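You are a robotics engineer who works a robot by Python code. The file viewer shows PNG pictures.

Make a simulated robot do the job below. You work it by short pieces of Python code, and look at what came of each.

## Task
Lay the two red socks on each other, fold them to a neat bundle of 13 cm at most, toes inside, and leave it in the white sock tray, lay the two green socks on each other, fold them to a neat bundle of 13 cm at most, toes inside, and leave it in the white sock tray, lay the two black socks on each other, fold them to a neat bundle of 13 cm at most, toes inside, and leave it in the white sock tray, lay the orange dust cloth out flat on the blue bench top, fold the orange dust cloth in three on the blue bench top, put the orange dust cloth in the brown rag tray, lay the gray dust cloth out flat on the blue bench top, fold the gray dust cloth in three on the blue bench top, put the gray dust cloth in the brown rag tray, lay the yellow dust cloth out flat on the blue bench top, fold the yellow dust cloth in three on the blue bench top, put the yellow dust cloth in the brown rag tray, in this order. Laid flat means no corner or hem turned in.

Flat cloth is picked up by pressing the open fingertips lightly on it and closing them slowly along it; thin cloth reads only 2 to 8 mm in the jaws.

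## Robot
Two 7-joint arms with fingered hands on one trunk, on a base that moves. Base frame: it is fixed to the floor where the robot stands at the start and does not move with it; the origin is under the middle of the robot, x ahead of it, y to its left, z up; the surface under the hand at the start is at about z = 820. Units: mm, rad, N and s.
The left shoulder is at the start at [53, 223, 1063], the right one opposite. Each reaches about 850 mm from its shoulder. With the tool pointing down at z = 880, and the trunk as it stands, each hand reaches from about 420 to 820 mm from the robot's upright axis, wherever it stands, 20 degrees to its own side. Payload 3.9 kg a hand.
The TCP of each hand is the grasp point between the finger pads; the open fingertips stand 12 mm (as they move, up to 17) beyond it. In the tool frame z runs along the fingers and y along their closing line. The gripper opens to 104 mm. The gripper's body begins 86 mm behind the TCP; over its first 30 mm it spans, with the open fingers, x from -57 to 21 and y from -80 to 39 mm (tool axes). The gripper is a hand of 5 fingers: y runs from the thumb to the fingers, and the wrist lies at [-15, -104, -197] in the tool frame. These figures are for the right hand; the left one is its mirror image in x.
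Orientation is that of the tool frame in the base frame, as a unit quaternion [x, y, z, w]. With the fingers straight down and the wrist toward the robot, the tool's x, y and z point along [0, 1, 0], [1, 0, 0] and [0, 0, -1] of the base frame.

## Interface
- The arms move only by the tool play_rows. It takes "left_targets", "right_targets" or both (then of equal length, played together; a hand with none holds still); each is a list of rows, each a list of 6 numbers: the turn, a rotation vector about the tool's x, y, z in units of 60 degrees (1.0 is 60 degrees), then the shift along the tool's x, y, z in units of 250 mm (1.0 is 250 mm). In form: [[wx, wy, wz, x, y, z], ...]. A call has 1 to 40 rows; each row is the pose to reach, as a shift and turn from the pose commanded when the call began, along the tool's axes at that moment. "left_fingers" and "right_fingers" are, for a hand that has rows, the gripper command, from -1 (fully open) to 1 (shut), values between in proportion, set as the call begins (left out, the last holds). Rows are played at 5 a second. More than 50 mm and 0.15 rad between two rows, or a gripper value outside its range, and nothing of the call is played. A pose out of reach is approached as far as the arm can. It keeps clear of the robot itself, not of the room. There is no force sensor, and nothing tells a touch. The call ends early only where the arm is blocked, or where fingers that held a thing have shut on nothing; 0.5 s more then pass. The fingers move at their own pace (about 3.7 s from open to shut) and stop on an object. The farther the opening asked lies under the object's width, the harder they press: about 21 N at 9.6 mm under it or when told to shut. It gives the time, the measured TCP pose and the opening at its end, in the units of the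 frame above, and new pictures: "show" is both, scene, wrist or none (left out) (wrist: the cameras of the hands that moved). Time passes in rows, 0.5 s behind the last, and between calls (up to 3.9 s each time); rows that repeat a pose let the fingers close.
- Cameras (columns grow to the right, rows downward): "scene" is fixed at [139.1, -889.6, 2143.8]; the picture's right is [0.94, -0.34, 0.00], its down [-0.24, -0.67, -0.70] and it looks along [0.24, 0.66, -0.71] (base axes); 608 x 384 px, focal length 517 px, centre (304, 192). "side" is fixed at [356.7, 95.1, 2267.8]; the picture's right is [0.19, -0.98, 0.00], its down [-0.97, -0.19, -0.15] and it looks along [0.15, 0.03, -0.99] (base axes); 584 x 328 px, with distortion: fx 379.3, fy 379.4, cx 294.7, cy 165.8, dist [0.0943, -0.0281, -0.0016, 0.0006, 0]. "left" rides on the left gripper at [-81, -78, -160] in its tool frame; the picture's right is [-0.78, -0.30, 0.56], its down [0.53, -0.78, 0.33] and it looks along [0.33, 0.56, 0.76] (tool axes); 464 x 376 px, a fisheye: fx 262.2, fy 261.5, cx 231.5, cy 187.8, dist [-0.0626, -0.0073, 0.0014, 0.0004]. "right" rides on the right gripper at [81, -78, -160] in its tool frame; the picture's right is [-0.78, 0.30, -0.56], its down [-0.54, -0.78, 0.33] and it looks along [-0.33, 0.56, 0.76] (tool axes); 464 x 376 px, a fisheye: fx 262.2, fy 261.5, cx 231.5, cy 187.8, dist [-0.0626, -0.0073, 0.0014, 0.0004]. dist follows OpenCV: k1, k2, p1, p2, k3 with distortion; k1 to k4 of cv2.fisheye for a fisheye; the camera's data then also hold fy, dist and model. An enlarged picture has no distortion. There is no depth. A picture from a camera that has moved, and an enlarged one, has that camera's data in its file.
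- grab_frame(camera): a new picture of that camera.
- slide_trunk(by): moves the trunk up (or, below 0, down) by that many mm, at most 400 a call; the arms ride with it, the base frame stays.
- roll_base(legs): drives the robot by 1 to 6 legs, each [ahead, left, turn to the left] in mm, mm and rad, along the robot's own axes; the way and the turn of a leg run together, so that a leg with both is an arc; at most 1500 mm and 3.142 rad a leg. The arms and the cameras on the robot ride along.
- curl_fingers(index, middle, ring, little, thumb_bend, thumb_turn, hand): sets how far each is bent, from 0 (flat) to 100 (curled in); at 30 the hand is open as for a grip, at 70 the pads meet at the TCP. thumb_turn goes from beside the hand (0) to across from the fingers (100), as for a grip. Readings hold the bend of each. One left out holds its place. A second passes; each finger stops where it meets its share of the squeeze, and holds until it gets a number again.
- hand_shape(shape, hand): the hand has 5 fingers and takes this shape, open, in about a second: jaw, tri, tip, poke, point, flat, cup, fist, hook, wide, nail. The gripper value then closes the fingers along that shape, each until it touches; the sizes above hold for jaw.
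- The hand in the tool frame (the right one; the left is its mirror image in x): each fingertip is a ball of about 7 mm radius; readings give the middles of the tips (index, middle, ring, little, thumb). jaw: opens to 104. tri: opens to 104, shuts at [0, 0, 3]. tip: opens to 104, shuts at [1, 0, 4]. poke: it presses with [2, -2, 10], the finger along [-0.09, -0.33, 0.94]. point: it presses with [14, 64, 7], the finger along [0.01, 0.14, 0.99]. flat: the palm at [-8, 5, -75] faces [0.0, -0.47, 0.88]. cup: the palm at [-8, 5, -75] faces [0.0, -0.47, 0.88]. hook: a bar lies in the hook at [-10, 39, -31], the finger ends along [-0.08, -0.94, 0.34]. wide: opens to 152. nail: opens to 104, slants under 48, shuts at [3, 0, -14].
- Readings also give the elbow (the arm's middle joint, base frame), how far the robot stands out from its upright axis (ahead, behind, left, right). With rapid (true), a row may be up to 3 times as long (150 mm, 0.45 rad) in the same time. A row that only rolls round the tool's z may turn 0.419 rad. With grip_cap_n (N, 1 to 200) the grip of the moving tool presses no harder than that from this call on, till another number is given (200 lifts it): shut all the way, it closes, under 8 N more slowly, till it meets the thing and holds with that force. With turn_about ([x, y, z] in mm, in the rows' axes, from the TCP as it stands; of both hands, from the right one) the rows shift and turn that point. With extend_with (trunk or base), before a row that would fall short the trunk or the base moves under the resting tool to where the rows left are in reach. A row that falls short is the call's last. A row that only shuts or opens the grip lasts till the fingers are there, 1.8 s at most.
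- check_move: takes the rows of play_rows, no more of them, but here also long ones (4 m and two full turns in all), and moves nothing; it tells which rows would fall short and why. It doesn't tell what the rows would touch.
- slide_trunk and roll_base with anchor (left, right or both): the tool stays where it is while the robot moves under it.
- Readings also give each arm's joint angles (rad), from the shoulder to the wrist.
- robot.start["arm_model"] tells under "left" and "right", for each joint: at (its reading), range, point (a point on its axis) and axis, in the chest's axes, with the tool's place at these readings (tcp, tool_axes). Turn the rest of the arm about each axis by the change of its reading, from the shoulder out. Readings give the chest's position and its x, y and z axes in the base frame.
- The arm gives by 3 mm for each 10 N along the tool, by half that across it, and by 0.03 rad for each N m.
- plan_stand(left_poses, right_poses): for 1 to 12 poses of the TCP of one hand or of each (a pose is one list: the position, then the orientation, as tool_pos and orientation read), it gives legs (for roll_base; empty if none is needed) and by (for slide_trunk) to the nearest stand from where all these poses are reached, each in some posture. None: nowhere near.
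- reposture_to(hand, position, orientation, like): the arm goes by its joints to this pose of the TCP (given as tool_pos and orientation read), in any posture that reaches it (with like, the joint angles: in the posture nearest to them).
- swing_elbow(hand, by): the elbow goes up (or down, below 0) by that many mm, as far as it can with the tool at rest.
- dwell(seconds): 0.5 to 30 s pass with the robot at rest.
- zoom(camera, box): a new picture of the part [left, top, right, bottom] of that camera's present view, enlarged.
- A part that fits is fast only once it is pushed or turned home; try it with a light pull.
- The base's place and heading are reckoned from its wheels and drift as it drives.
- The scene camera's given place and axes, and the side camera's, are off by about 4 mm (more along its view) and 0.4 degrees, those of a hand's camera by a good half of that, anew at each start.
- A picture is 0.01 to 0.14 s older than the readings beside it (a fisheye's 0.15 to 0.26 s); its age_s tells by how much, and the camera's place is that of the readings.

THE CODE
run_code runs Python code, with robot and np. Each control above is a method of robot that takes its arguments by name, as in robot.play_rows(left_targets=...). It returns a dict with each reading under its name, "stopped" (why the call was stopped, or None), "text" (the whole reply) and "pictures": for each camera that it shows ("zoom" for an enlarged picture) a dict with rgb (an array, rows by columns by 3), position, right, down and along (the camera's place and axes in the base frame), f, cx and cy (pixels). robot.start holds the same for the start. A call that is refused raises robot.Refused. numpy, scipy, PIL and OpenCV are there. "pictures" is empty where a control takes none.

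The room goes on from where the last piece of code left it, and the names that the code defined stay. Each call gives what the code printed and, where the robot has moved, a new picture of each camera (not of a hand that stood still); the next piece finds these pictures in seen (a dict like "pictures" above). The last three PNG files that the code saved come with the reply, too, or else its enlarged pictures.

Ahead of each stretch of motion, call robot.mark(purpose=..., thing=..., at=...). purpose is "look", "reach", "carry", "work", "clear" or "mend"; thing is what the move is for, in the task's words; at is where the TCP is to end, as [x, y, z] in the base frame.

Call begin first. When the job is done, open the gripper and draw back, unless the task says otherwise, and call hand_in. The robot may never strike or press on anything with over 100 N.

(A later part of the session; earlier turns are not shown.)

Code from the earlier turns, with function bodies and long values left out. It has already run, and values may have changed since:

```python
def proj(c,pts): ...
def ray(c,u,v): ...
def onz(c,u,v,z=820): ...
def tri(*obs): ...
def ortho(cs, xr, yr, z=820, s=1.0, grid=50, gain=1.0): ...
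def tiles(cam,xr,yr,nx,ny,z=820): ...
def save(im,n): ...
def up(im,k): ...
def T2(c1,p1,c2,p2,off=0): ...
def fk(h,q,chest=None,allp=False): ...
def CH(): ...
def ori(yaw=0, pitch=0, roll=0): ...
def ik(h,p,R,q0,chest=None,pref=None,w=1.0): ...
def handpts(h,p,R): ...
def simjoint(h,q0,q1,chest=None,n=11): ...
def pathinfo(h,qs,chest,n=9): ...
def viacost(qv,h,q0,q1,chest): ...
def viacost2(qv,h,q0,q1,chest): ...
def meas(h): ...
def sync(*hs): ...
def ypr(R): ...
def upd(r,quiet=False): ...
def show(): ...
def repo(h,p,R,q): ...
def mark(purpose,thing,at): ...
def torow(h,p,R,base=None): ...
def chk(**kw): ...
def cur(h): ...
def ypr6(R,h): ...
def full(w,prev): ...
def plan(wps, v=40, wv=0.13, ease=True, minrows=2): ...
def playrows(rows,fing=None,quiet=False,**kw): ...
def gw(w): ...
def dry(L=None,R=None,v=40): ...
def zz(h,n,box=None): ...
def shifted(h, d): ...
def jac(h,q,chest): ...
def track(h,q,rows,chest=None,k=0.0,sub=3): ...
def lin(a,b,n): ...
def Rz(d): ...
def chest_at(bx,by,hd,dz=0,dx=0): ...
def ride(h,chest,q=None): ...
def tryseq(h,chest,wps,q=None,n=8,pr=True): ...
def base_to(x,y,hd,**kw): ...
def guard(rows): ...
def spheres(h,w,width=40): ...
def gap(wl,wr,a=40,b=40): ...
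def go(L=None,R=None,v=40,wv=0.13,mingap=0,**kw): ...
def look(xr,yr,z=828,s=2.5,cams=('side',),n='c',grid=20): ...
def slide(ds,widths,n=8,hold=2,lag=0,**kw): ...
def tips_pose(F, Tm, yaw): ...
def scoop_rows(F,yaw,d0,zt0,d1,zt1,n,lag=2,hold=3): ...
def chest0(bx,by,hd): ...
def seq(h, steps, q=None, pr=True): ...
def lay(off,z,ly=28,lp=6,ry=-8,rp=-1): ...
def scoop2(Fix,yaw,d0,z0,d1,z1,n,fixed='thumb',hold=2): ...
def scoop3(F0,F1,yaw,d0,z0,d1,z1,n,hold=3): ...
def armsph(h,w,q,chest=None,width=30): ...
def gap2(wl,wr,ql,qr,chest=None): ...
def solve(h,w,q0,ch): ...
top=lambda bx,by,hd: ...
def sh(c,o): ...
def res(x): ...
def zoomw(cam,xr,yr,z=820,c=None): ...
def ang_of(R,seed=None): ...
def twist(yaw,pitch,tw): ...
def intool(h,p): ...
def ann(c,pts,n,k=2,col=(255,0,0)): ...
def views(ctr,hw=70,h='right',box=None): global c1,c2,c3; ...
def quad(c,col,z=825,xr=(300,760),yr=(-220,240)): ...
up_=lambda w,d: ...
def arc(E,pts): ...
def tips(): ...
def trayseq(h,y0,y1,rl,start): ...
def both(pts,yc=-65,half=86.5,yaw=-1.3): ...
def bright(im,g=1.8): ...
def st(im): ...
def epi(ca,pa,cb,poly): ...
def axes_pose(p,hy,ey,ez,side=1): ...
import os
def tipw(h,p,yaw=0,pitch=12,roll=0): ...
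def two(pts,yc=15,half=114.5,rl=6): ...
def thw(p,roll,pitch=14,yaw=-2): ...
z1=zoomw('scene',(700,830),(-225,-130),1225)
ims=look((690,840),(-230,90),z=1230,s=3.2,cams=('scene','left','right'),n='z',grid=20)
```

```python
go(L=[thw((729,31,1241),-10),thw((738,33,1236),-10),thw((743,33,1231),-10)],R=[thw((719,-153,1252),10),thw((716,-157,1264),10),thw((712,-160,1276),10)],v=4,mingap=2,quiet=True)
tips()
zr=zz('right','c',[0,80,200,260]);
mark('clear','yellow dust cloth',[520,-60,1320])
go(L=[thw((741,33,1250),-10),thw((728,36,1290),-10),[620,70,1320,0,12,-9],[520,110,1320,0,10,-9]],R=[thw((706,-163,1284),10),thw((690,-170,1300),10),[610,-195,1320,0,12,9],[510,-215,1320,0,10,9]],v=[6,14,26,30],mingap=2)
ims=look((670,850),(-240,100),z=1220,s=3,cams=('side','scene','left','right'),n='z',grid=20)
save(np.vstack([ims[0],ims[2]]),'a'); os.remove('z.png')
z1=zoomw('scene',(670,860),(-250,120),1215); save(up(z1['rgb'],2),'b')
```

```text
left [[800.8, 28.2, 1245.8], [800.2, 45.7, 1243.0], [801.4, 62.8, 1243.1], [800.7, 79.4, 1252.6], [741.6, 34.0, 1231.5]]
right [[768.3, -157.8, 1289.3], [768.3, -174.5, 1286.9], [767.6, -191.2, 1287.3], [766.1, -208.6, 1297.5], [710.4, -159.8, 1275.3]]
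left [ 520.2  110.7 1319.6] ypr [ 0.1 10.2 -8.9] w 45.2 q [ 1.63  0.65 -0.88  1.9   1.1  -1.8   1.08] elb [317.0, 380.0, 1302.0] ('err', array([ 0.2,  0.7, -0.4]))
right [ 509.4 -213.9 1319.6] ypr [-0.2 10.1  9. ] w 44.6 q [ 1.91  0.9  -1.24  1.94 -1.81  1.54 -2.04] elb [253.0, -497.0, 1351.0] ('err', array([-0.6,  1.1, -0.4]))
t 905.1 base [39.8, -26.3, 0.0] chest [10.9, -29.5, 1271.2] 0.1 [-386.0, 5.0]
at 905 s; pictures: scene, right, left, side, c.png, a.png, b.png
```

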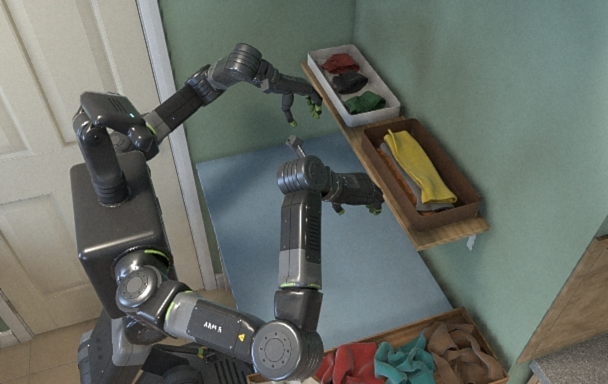

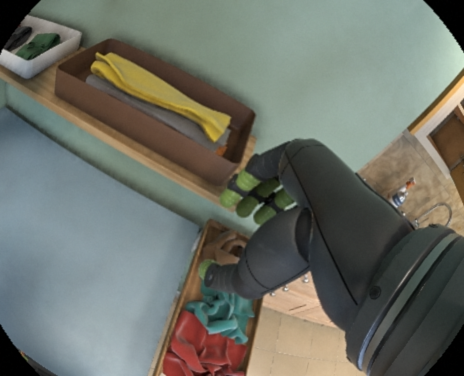

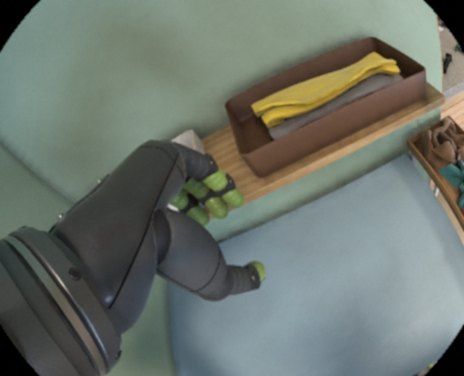

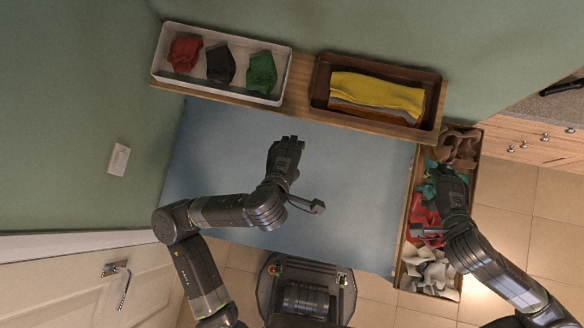

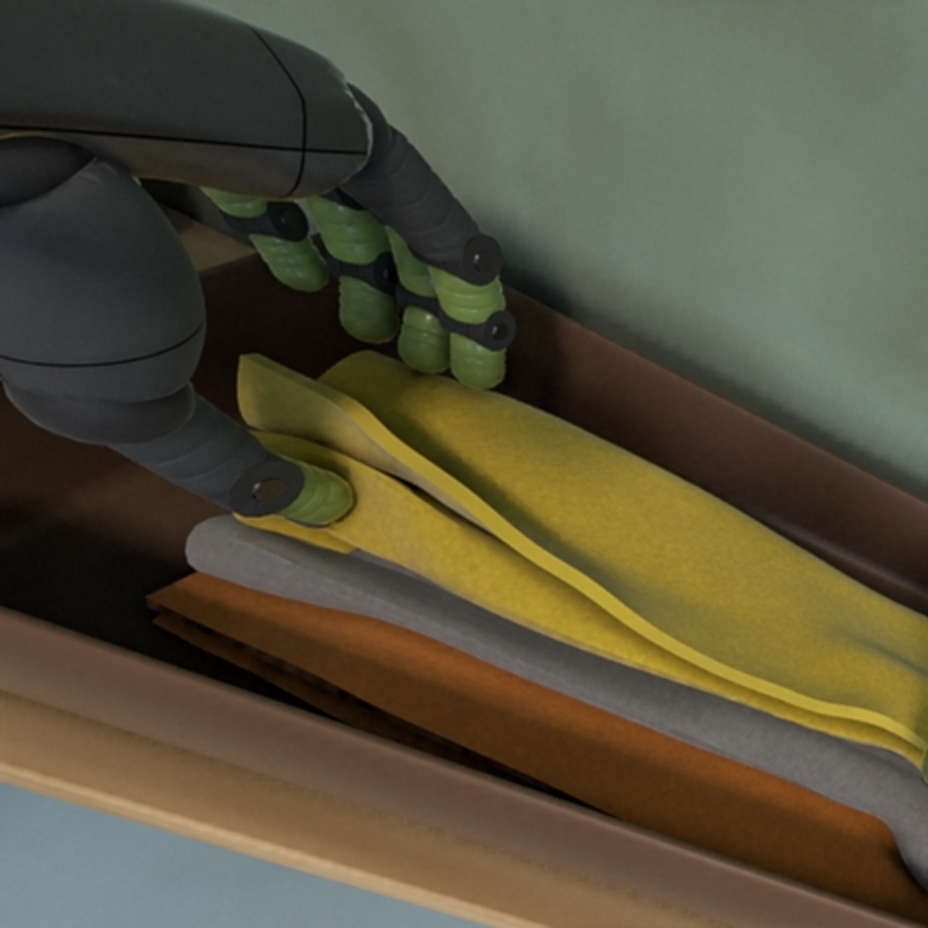

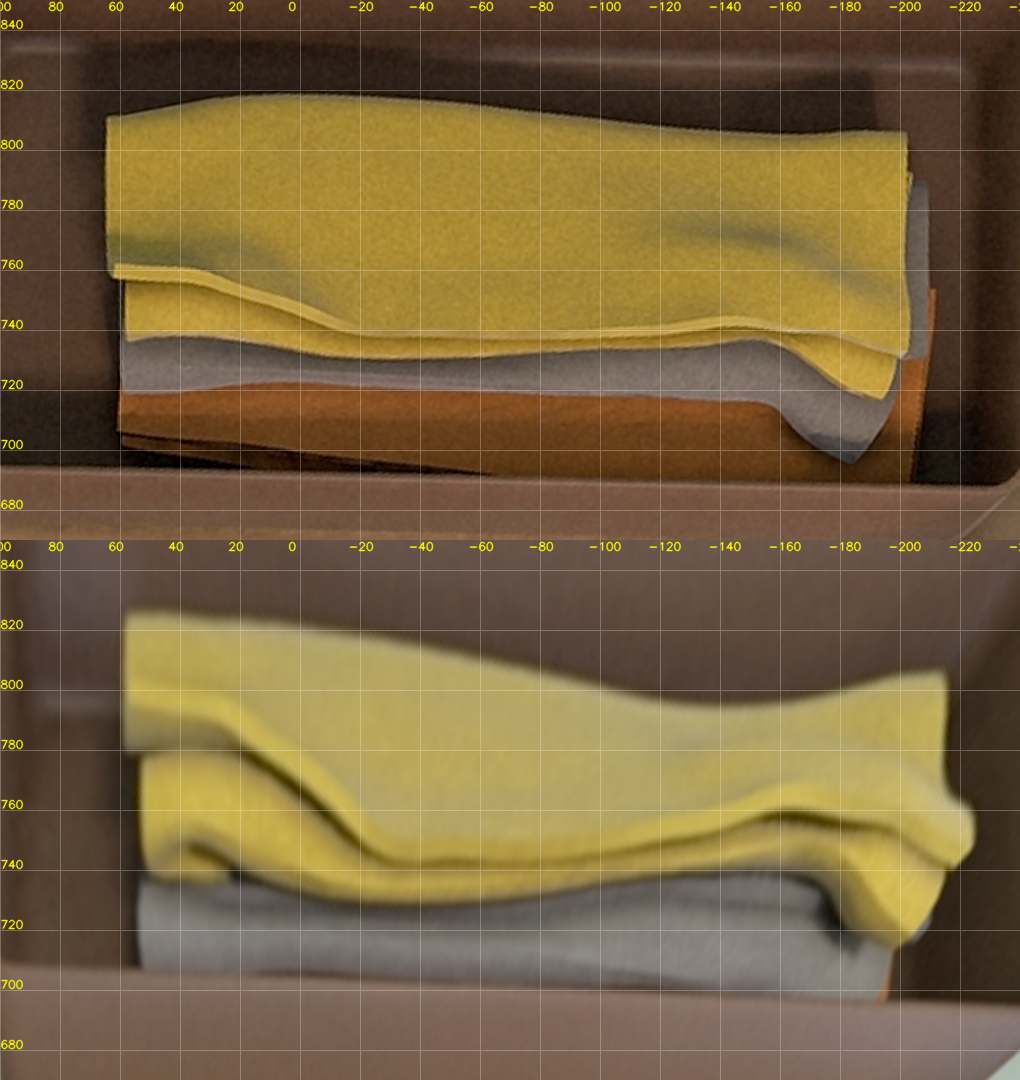

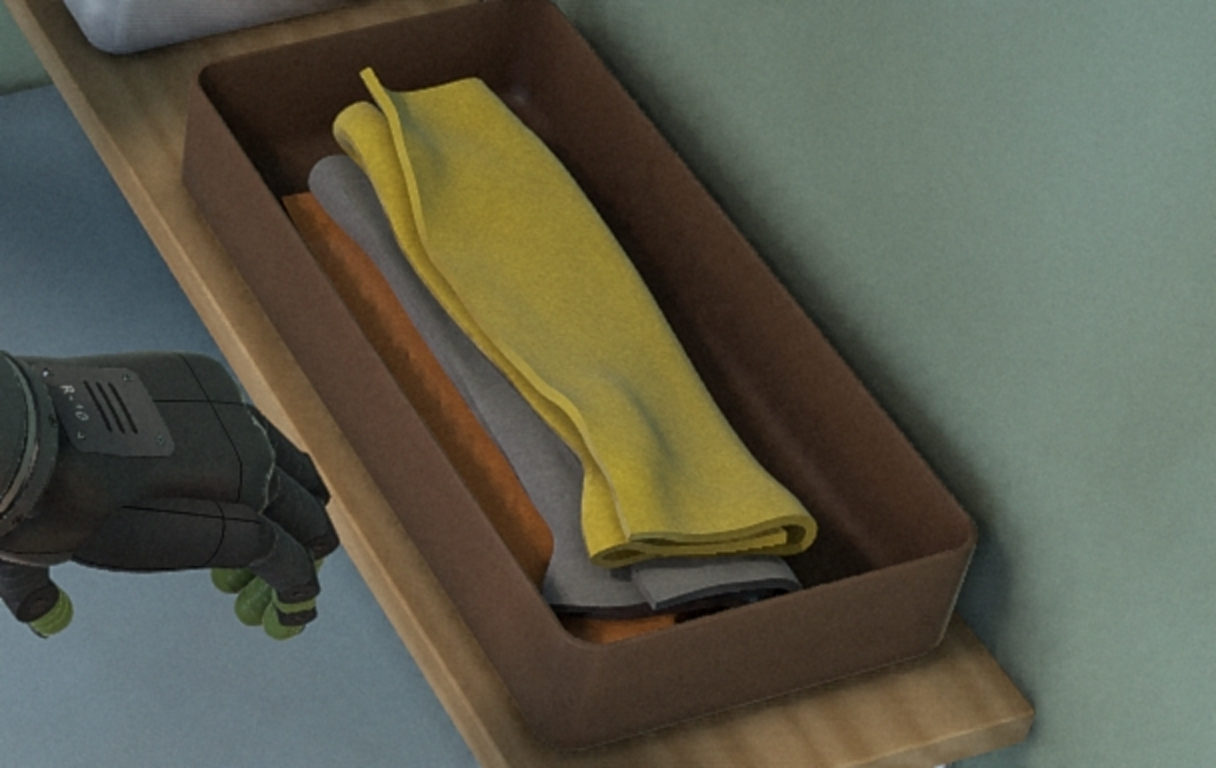

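```python
mark('mend','yellow dust cloth',[738,38,1241])
go(L=[[640,65,1320,-1,10,-5],[745,42,1302,-2,10,-2],[772,38,1280,-2,10,0],[770,38,1258,-2,9,0]],v=[28,22,12,7],wl=0,mingap=2,quiet=True)
go(L=[[756,38,1256,-2,8,0],[744,38,1249,-2,8,0],[739,38,1241,-2,8,0]],v=4,mingap=2)
tips()
z1=zoomw('right',(700,820),(-30,80),1235,robot.grab_frame(camera='right')['pictures']['right']); save(up(st(z1['rgb']),2),'a')
zl=zz('left','b',[160,140,340,320]);
```

```text
left [ 738.2   38.9 1240.8] ypr [-1.9  7.9 -0.1] w 0.0 q [ 1.72  0.15 -1.28  0.83  1.   -1.26  0.65] elb [370.0, 225.0, 1327.0] ('err', array([-0.8,  0.9, -0.2]))
right [ 508.9 -214.7 1319.8] ypr [-0.2 10.1  9. ] w 44.6 q [ 1.91  0.9  -1.24  1.95 -1.81  1.54 -2.04] elb [253.0, -497.0, 1351.0] ('err', array([-1.1,  0.3, -0.2]))
t 912.3 base [39.8, -26.3, 0.0] chest [11.4, -30.2, 1271.6] 0.1 [-386.0, 5.0]
left [[745.7, 34.1, 1237.3], [740.2, 49.4, 1236.4], [739.2, 67.0, 1240.3], [740.6, 81.6, 1253.2], [738.7, 40.4, 1238.6]]
right [[537.6, -209.4, 1321.9], [538.1, -226.1, 1319.7], [538.2, -242.8, 1320.4], [538.1, -260.1, 1330.8], [479.1, -213.9, 1311.7]]
at 912 s; pictures: scene, left, side, a.png, b.png
```

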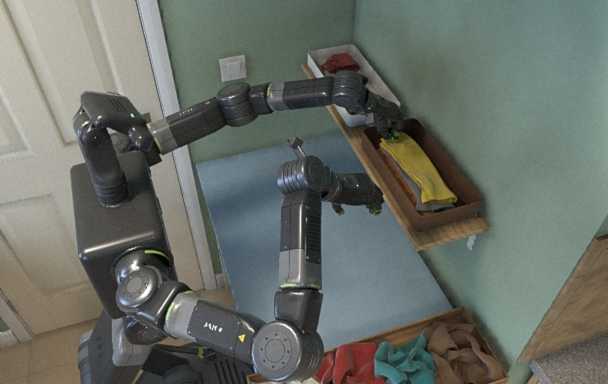

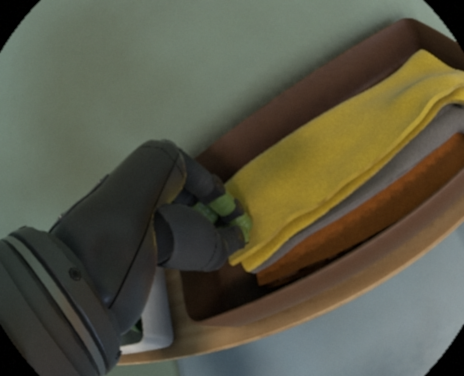

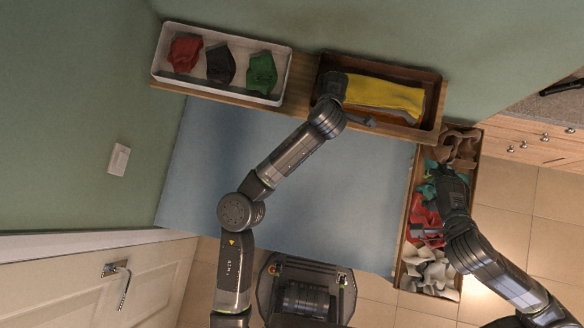

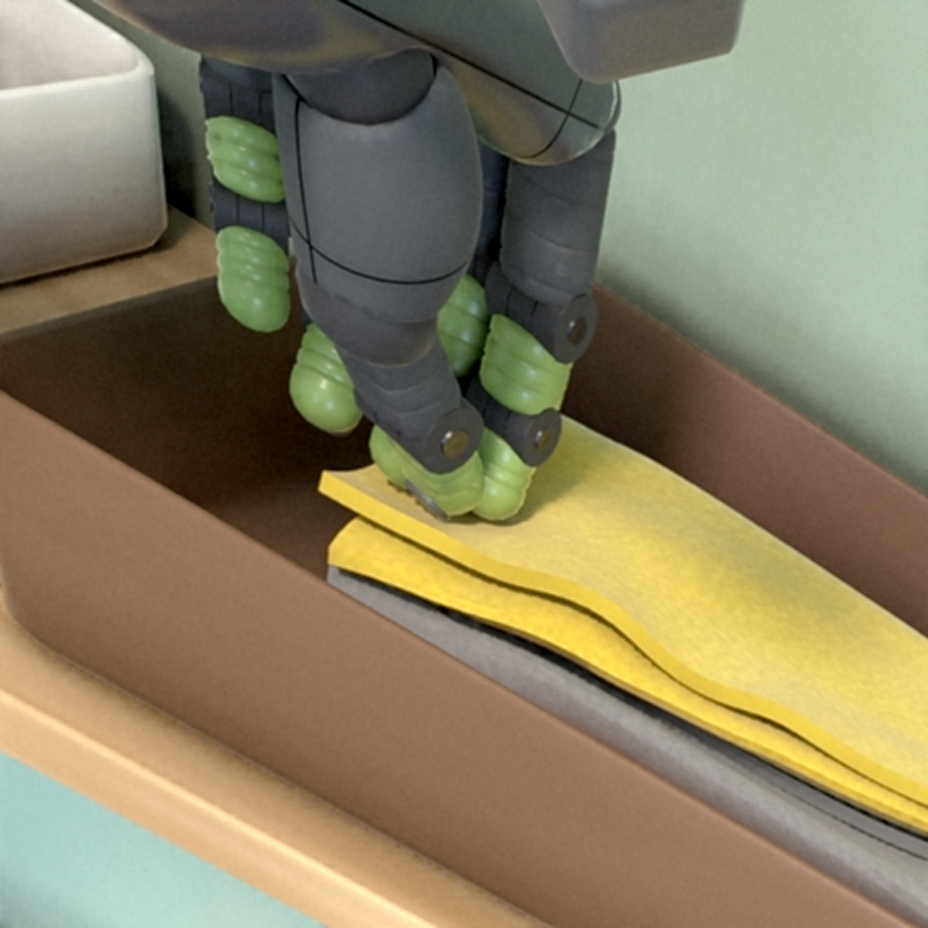

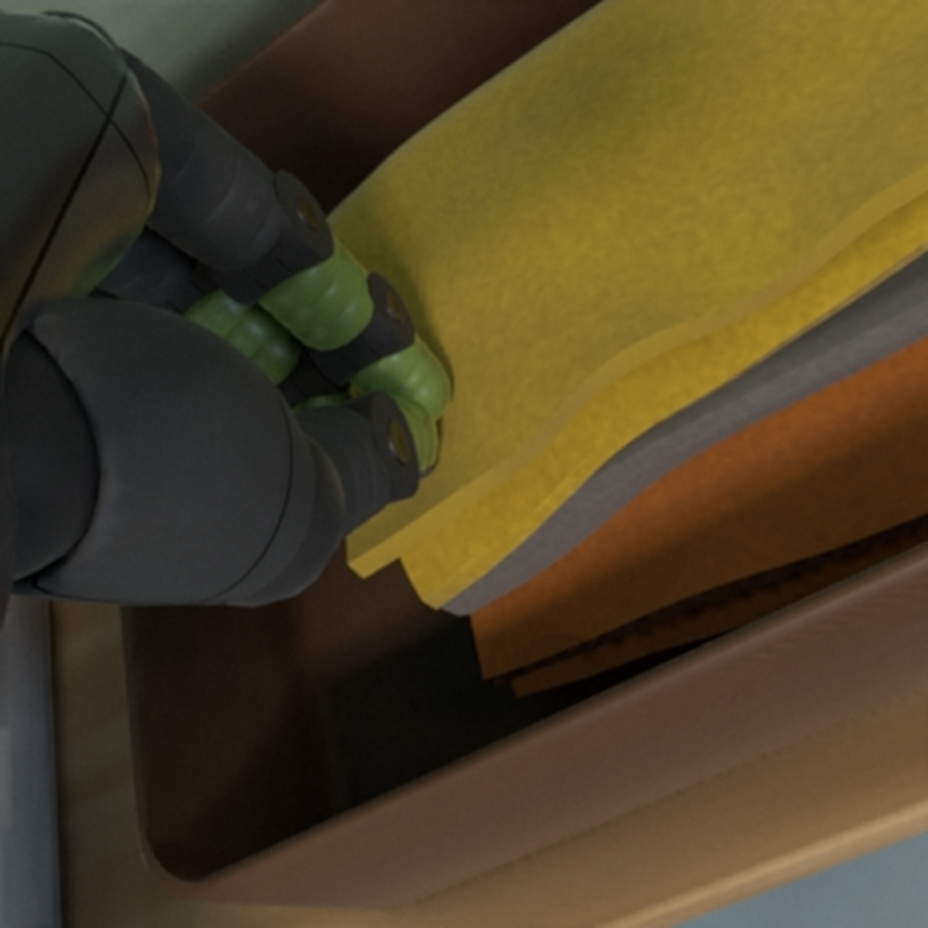

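```python
mark('clear','yellow dust cloth',[520,110,1320])
go(L=[[738,38,1262,-2,8,0],[725,42,1300,-2,9,-2]],v=[6,14],mingap=2,quiet=True)
go(L=[[630,72,1320,-1,10,-6],[520,110,1320,0,10,-9]],v=[24,28],wl=45,mingap=2)
ims=look((670,850),(-240,100),z=1220,s=3,cams=('side','left'),n='z',grid=20)
save(np.vstack(ims),'a'); os.remove('z.png')
z1=zoomw('scene',(670,860),(-250,120),1215); save(up(z1['rgb'],2),'b')
look((660,870),(160,580),z=1205,s=2.5,cams=('side',),n='c');
```

```text
left [ 518.9  110.6 1319.7] ypr [-0.1  9.9 -8.9] w 44.6 q [ 1.79  0.73 -1.1   1.9   1.22 -1.65  1.14] elb [295.0, 400.0, 1338.0] ('err', array([-1.1,  0.6, -0.3]))
right [ 508.9 -213.8 1319.9] ypr [-0.2 10.1  9. ] w 44.6 q [ 1.91  0.9  -1.24  1.94 -1.81  1.54 -2.04] elb [253.0, -497.0, 1351.0] ('err', array([-1.1,  1.2, -0.1]))
t 917.7 base [39.8, -26.3, 0.0] chest [10.4, -29.3, 1271.6] 0.1 [-386.0, 5.0]
at 918 s; pictures: scene, left, side, a.png, b.png, c.png
```

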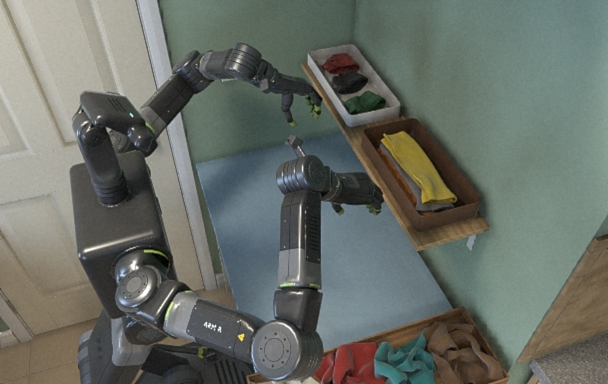

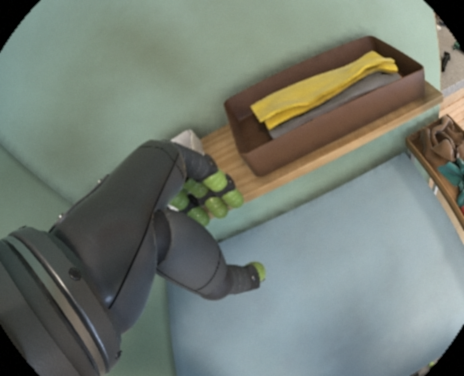

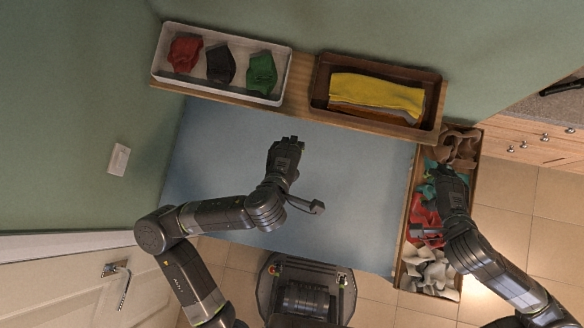

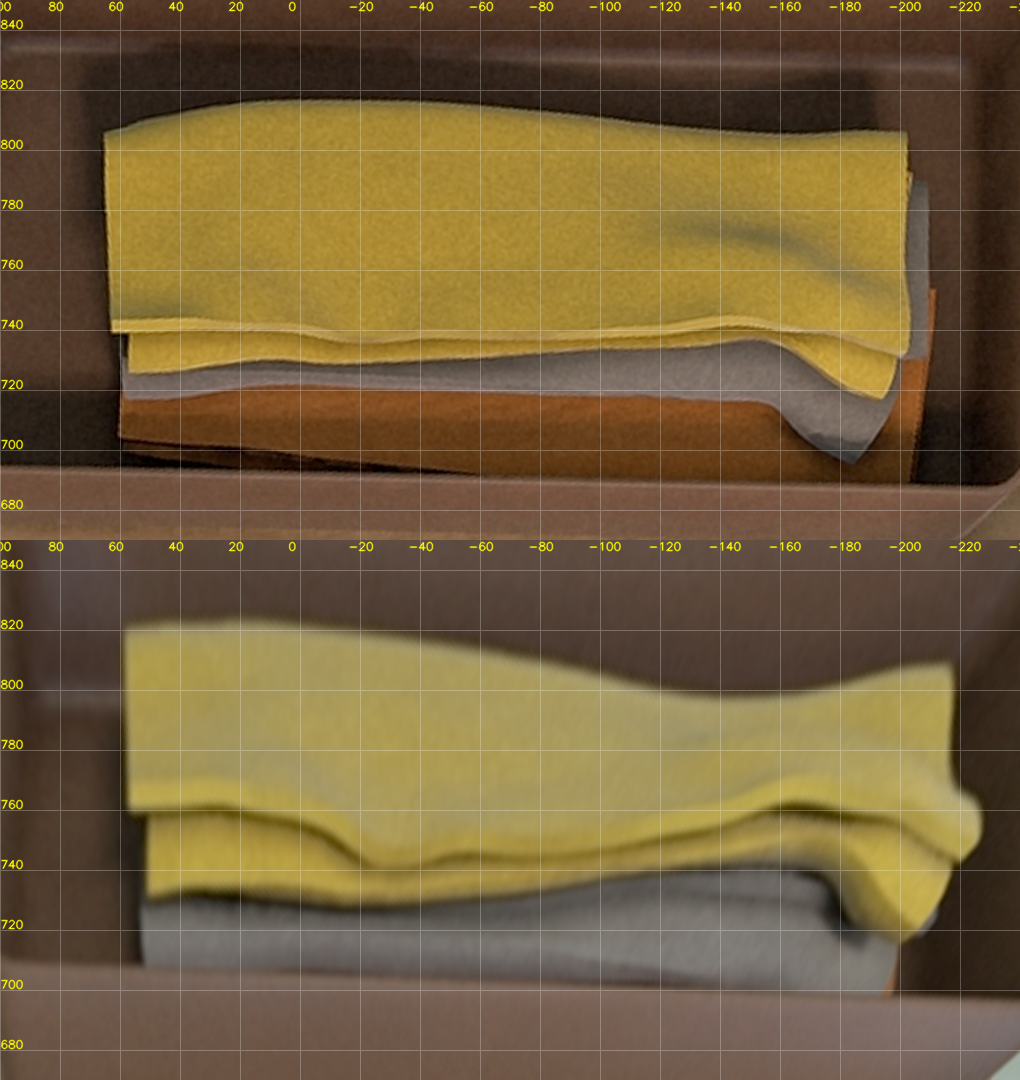

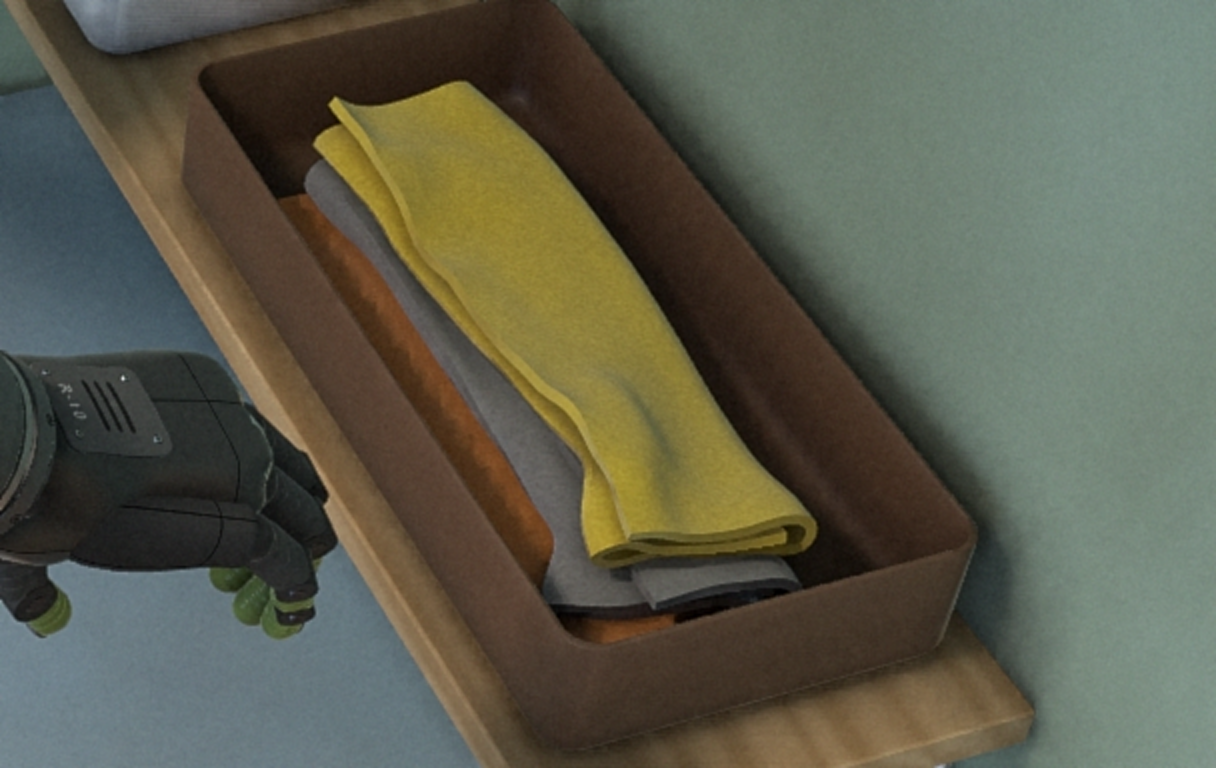

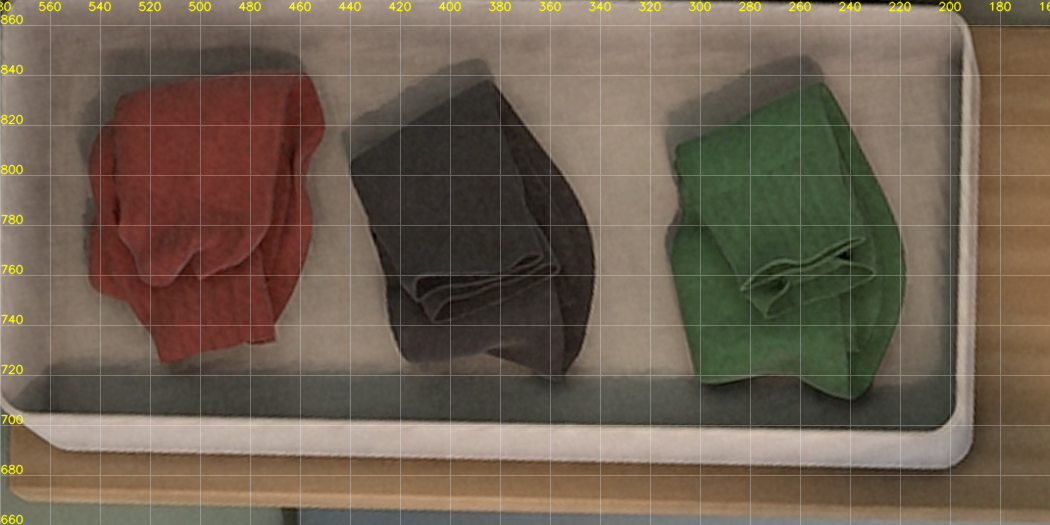

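```python
mark('clear','yellow dust cloth',[470,-45,1310])
go(L=[[470,125,1310,0,10,-9]],R=[[465,-215,1310,0,10,9]],v=6,wl=104,wr=104,mingap=2)
z1=zoomw('scene',(670,860),(-250,580),1215); save(up(z1['rgb'],2),'a')
look((660,870),(-260,580),z=1215,s=1.5,cams=('side',),n='b');
```

```text
left [ 469.4  125.7 1310.3] ypr [-0.1  9.9 -8.9] w 98.0 q [ 1.78  0.83 -1.05  2.08  1.29 -1.7   1.23] elb [274.0, 425.0, 1331.0] ('err', array([-0.6,  0.7,  0.3]))
right [ 464.2 -213.5 1310.3] ypr [-0.2 10.1  9. ] w 103.0 q [ 1.92  0.97 -1.2   2.11 -1.77  1.58 -1.94] elb [236.0, -511.0, 1347.0] ('err', array([-0.8,  1.5,  0.3]))
t 920.5 base [39.8, -26.3, 0.0] chest [10.0, -29.2, 1271.6] 0.1 [-386.0, 5.0]
at 920 s; pictures: scene, right, left, side, a.png, b.png
```

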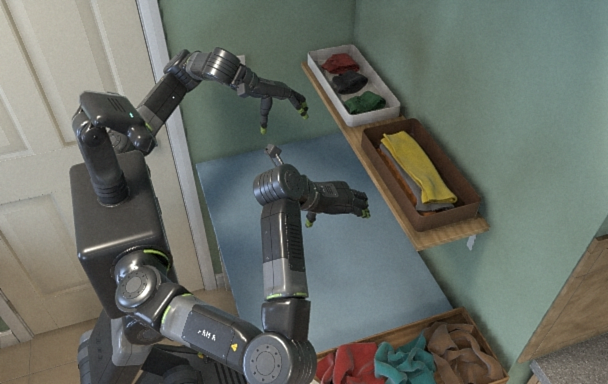

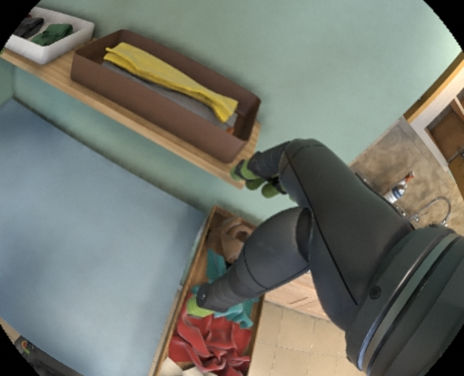

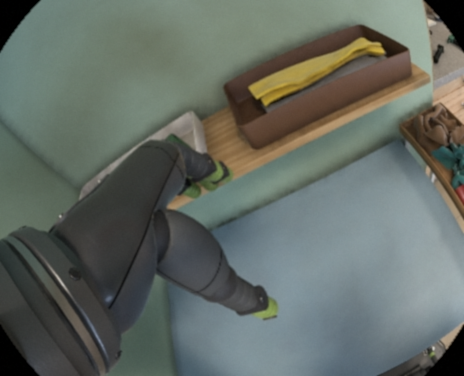

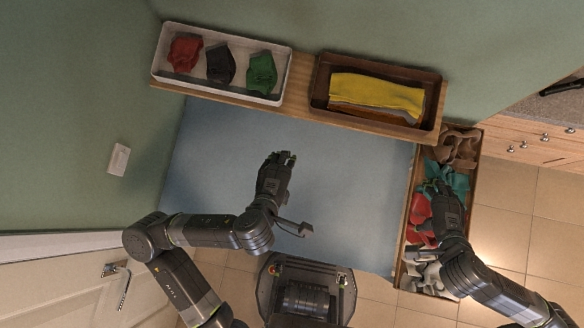

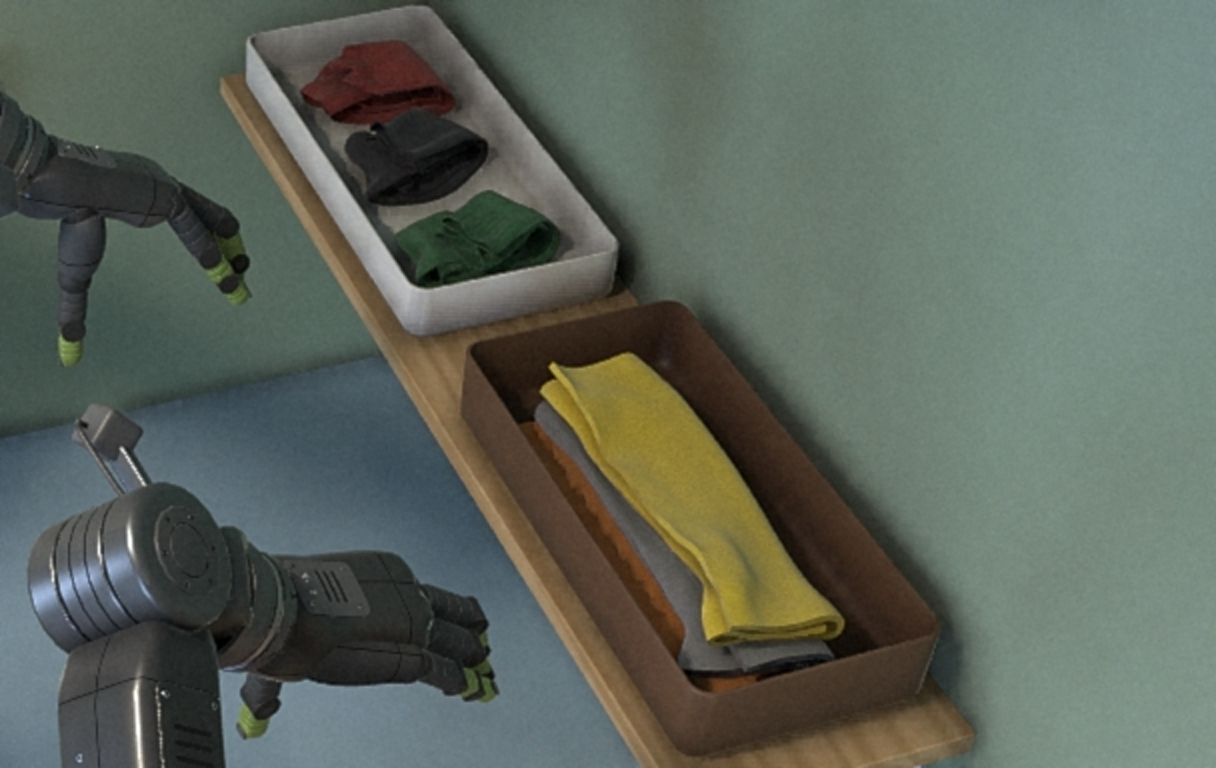

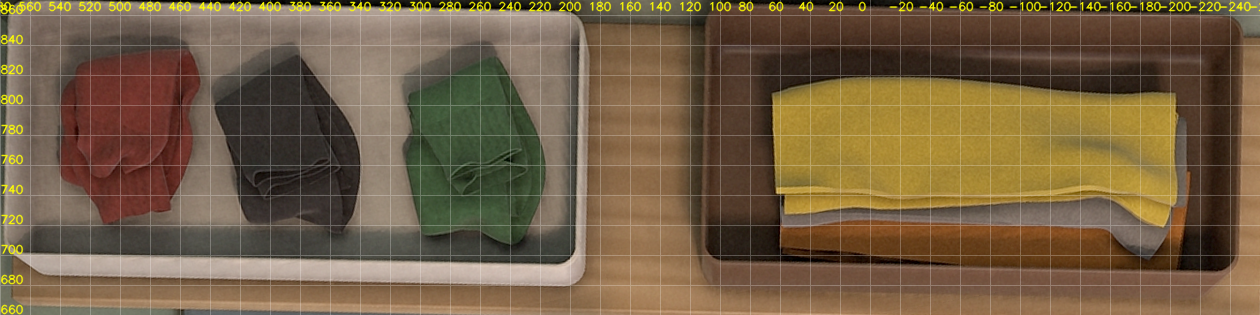

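Request:
hand_in()

```text
Handed in.
```

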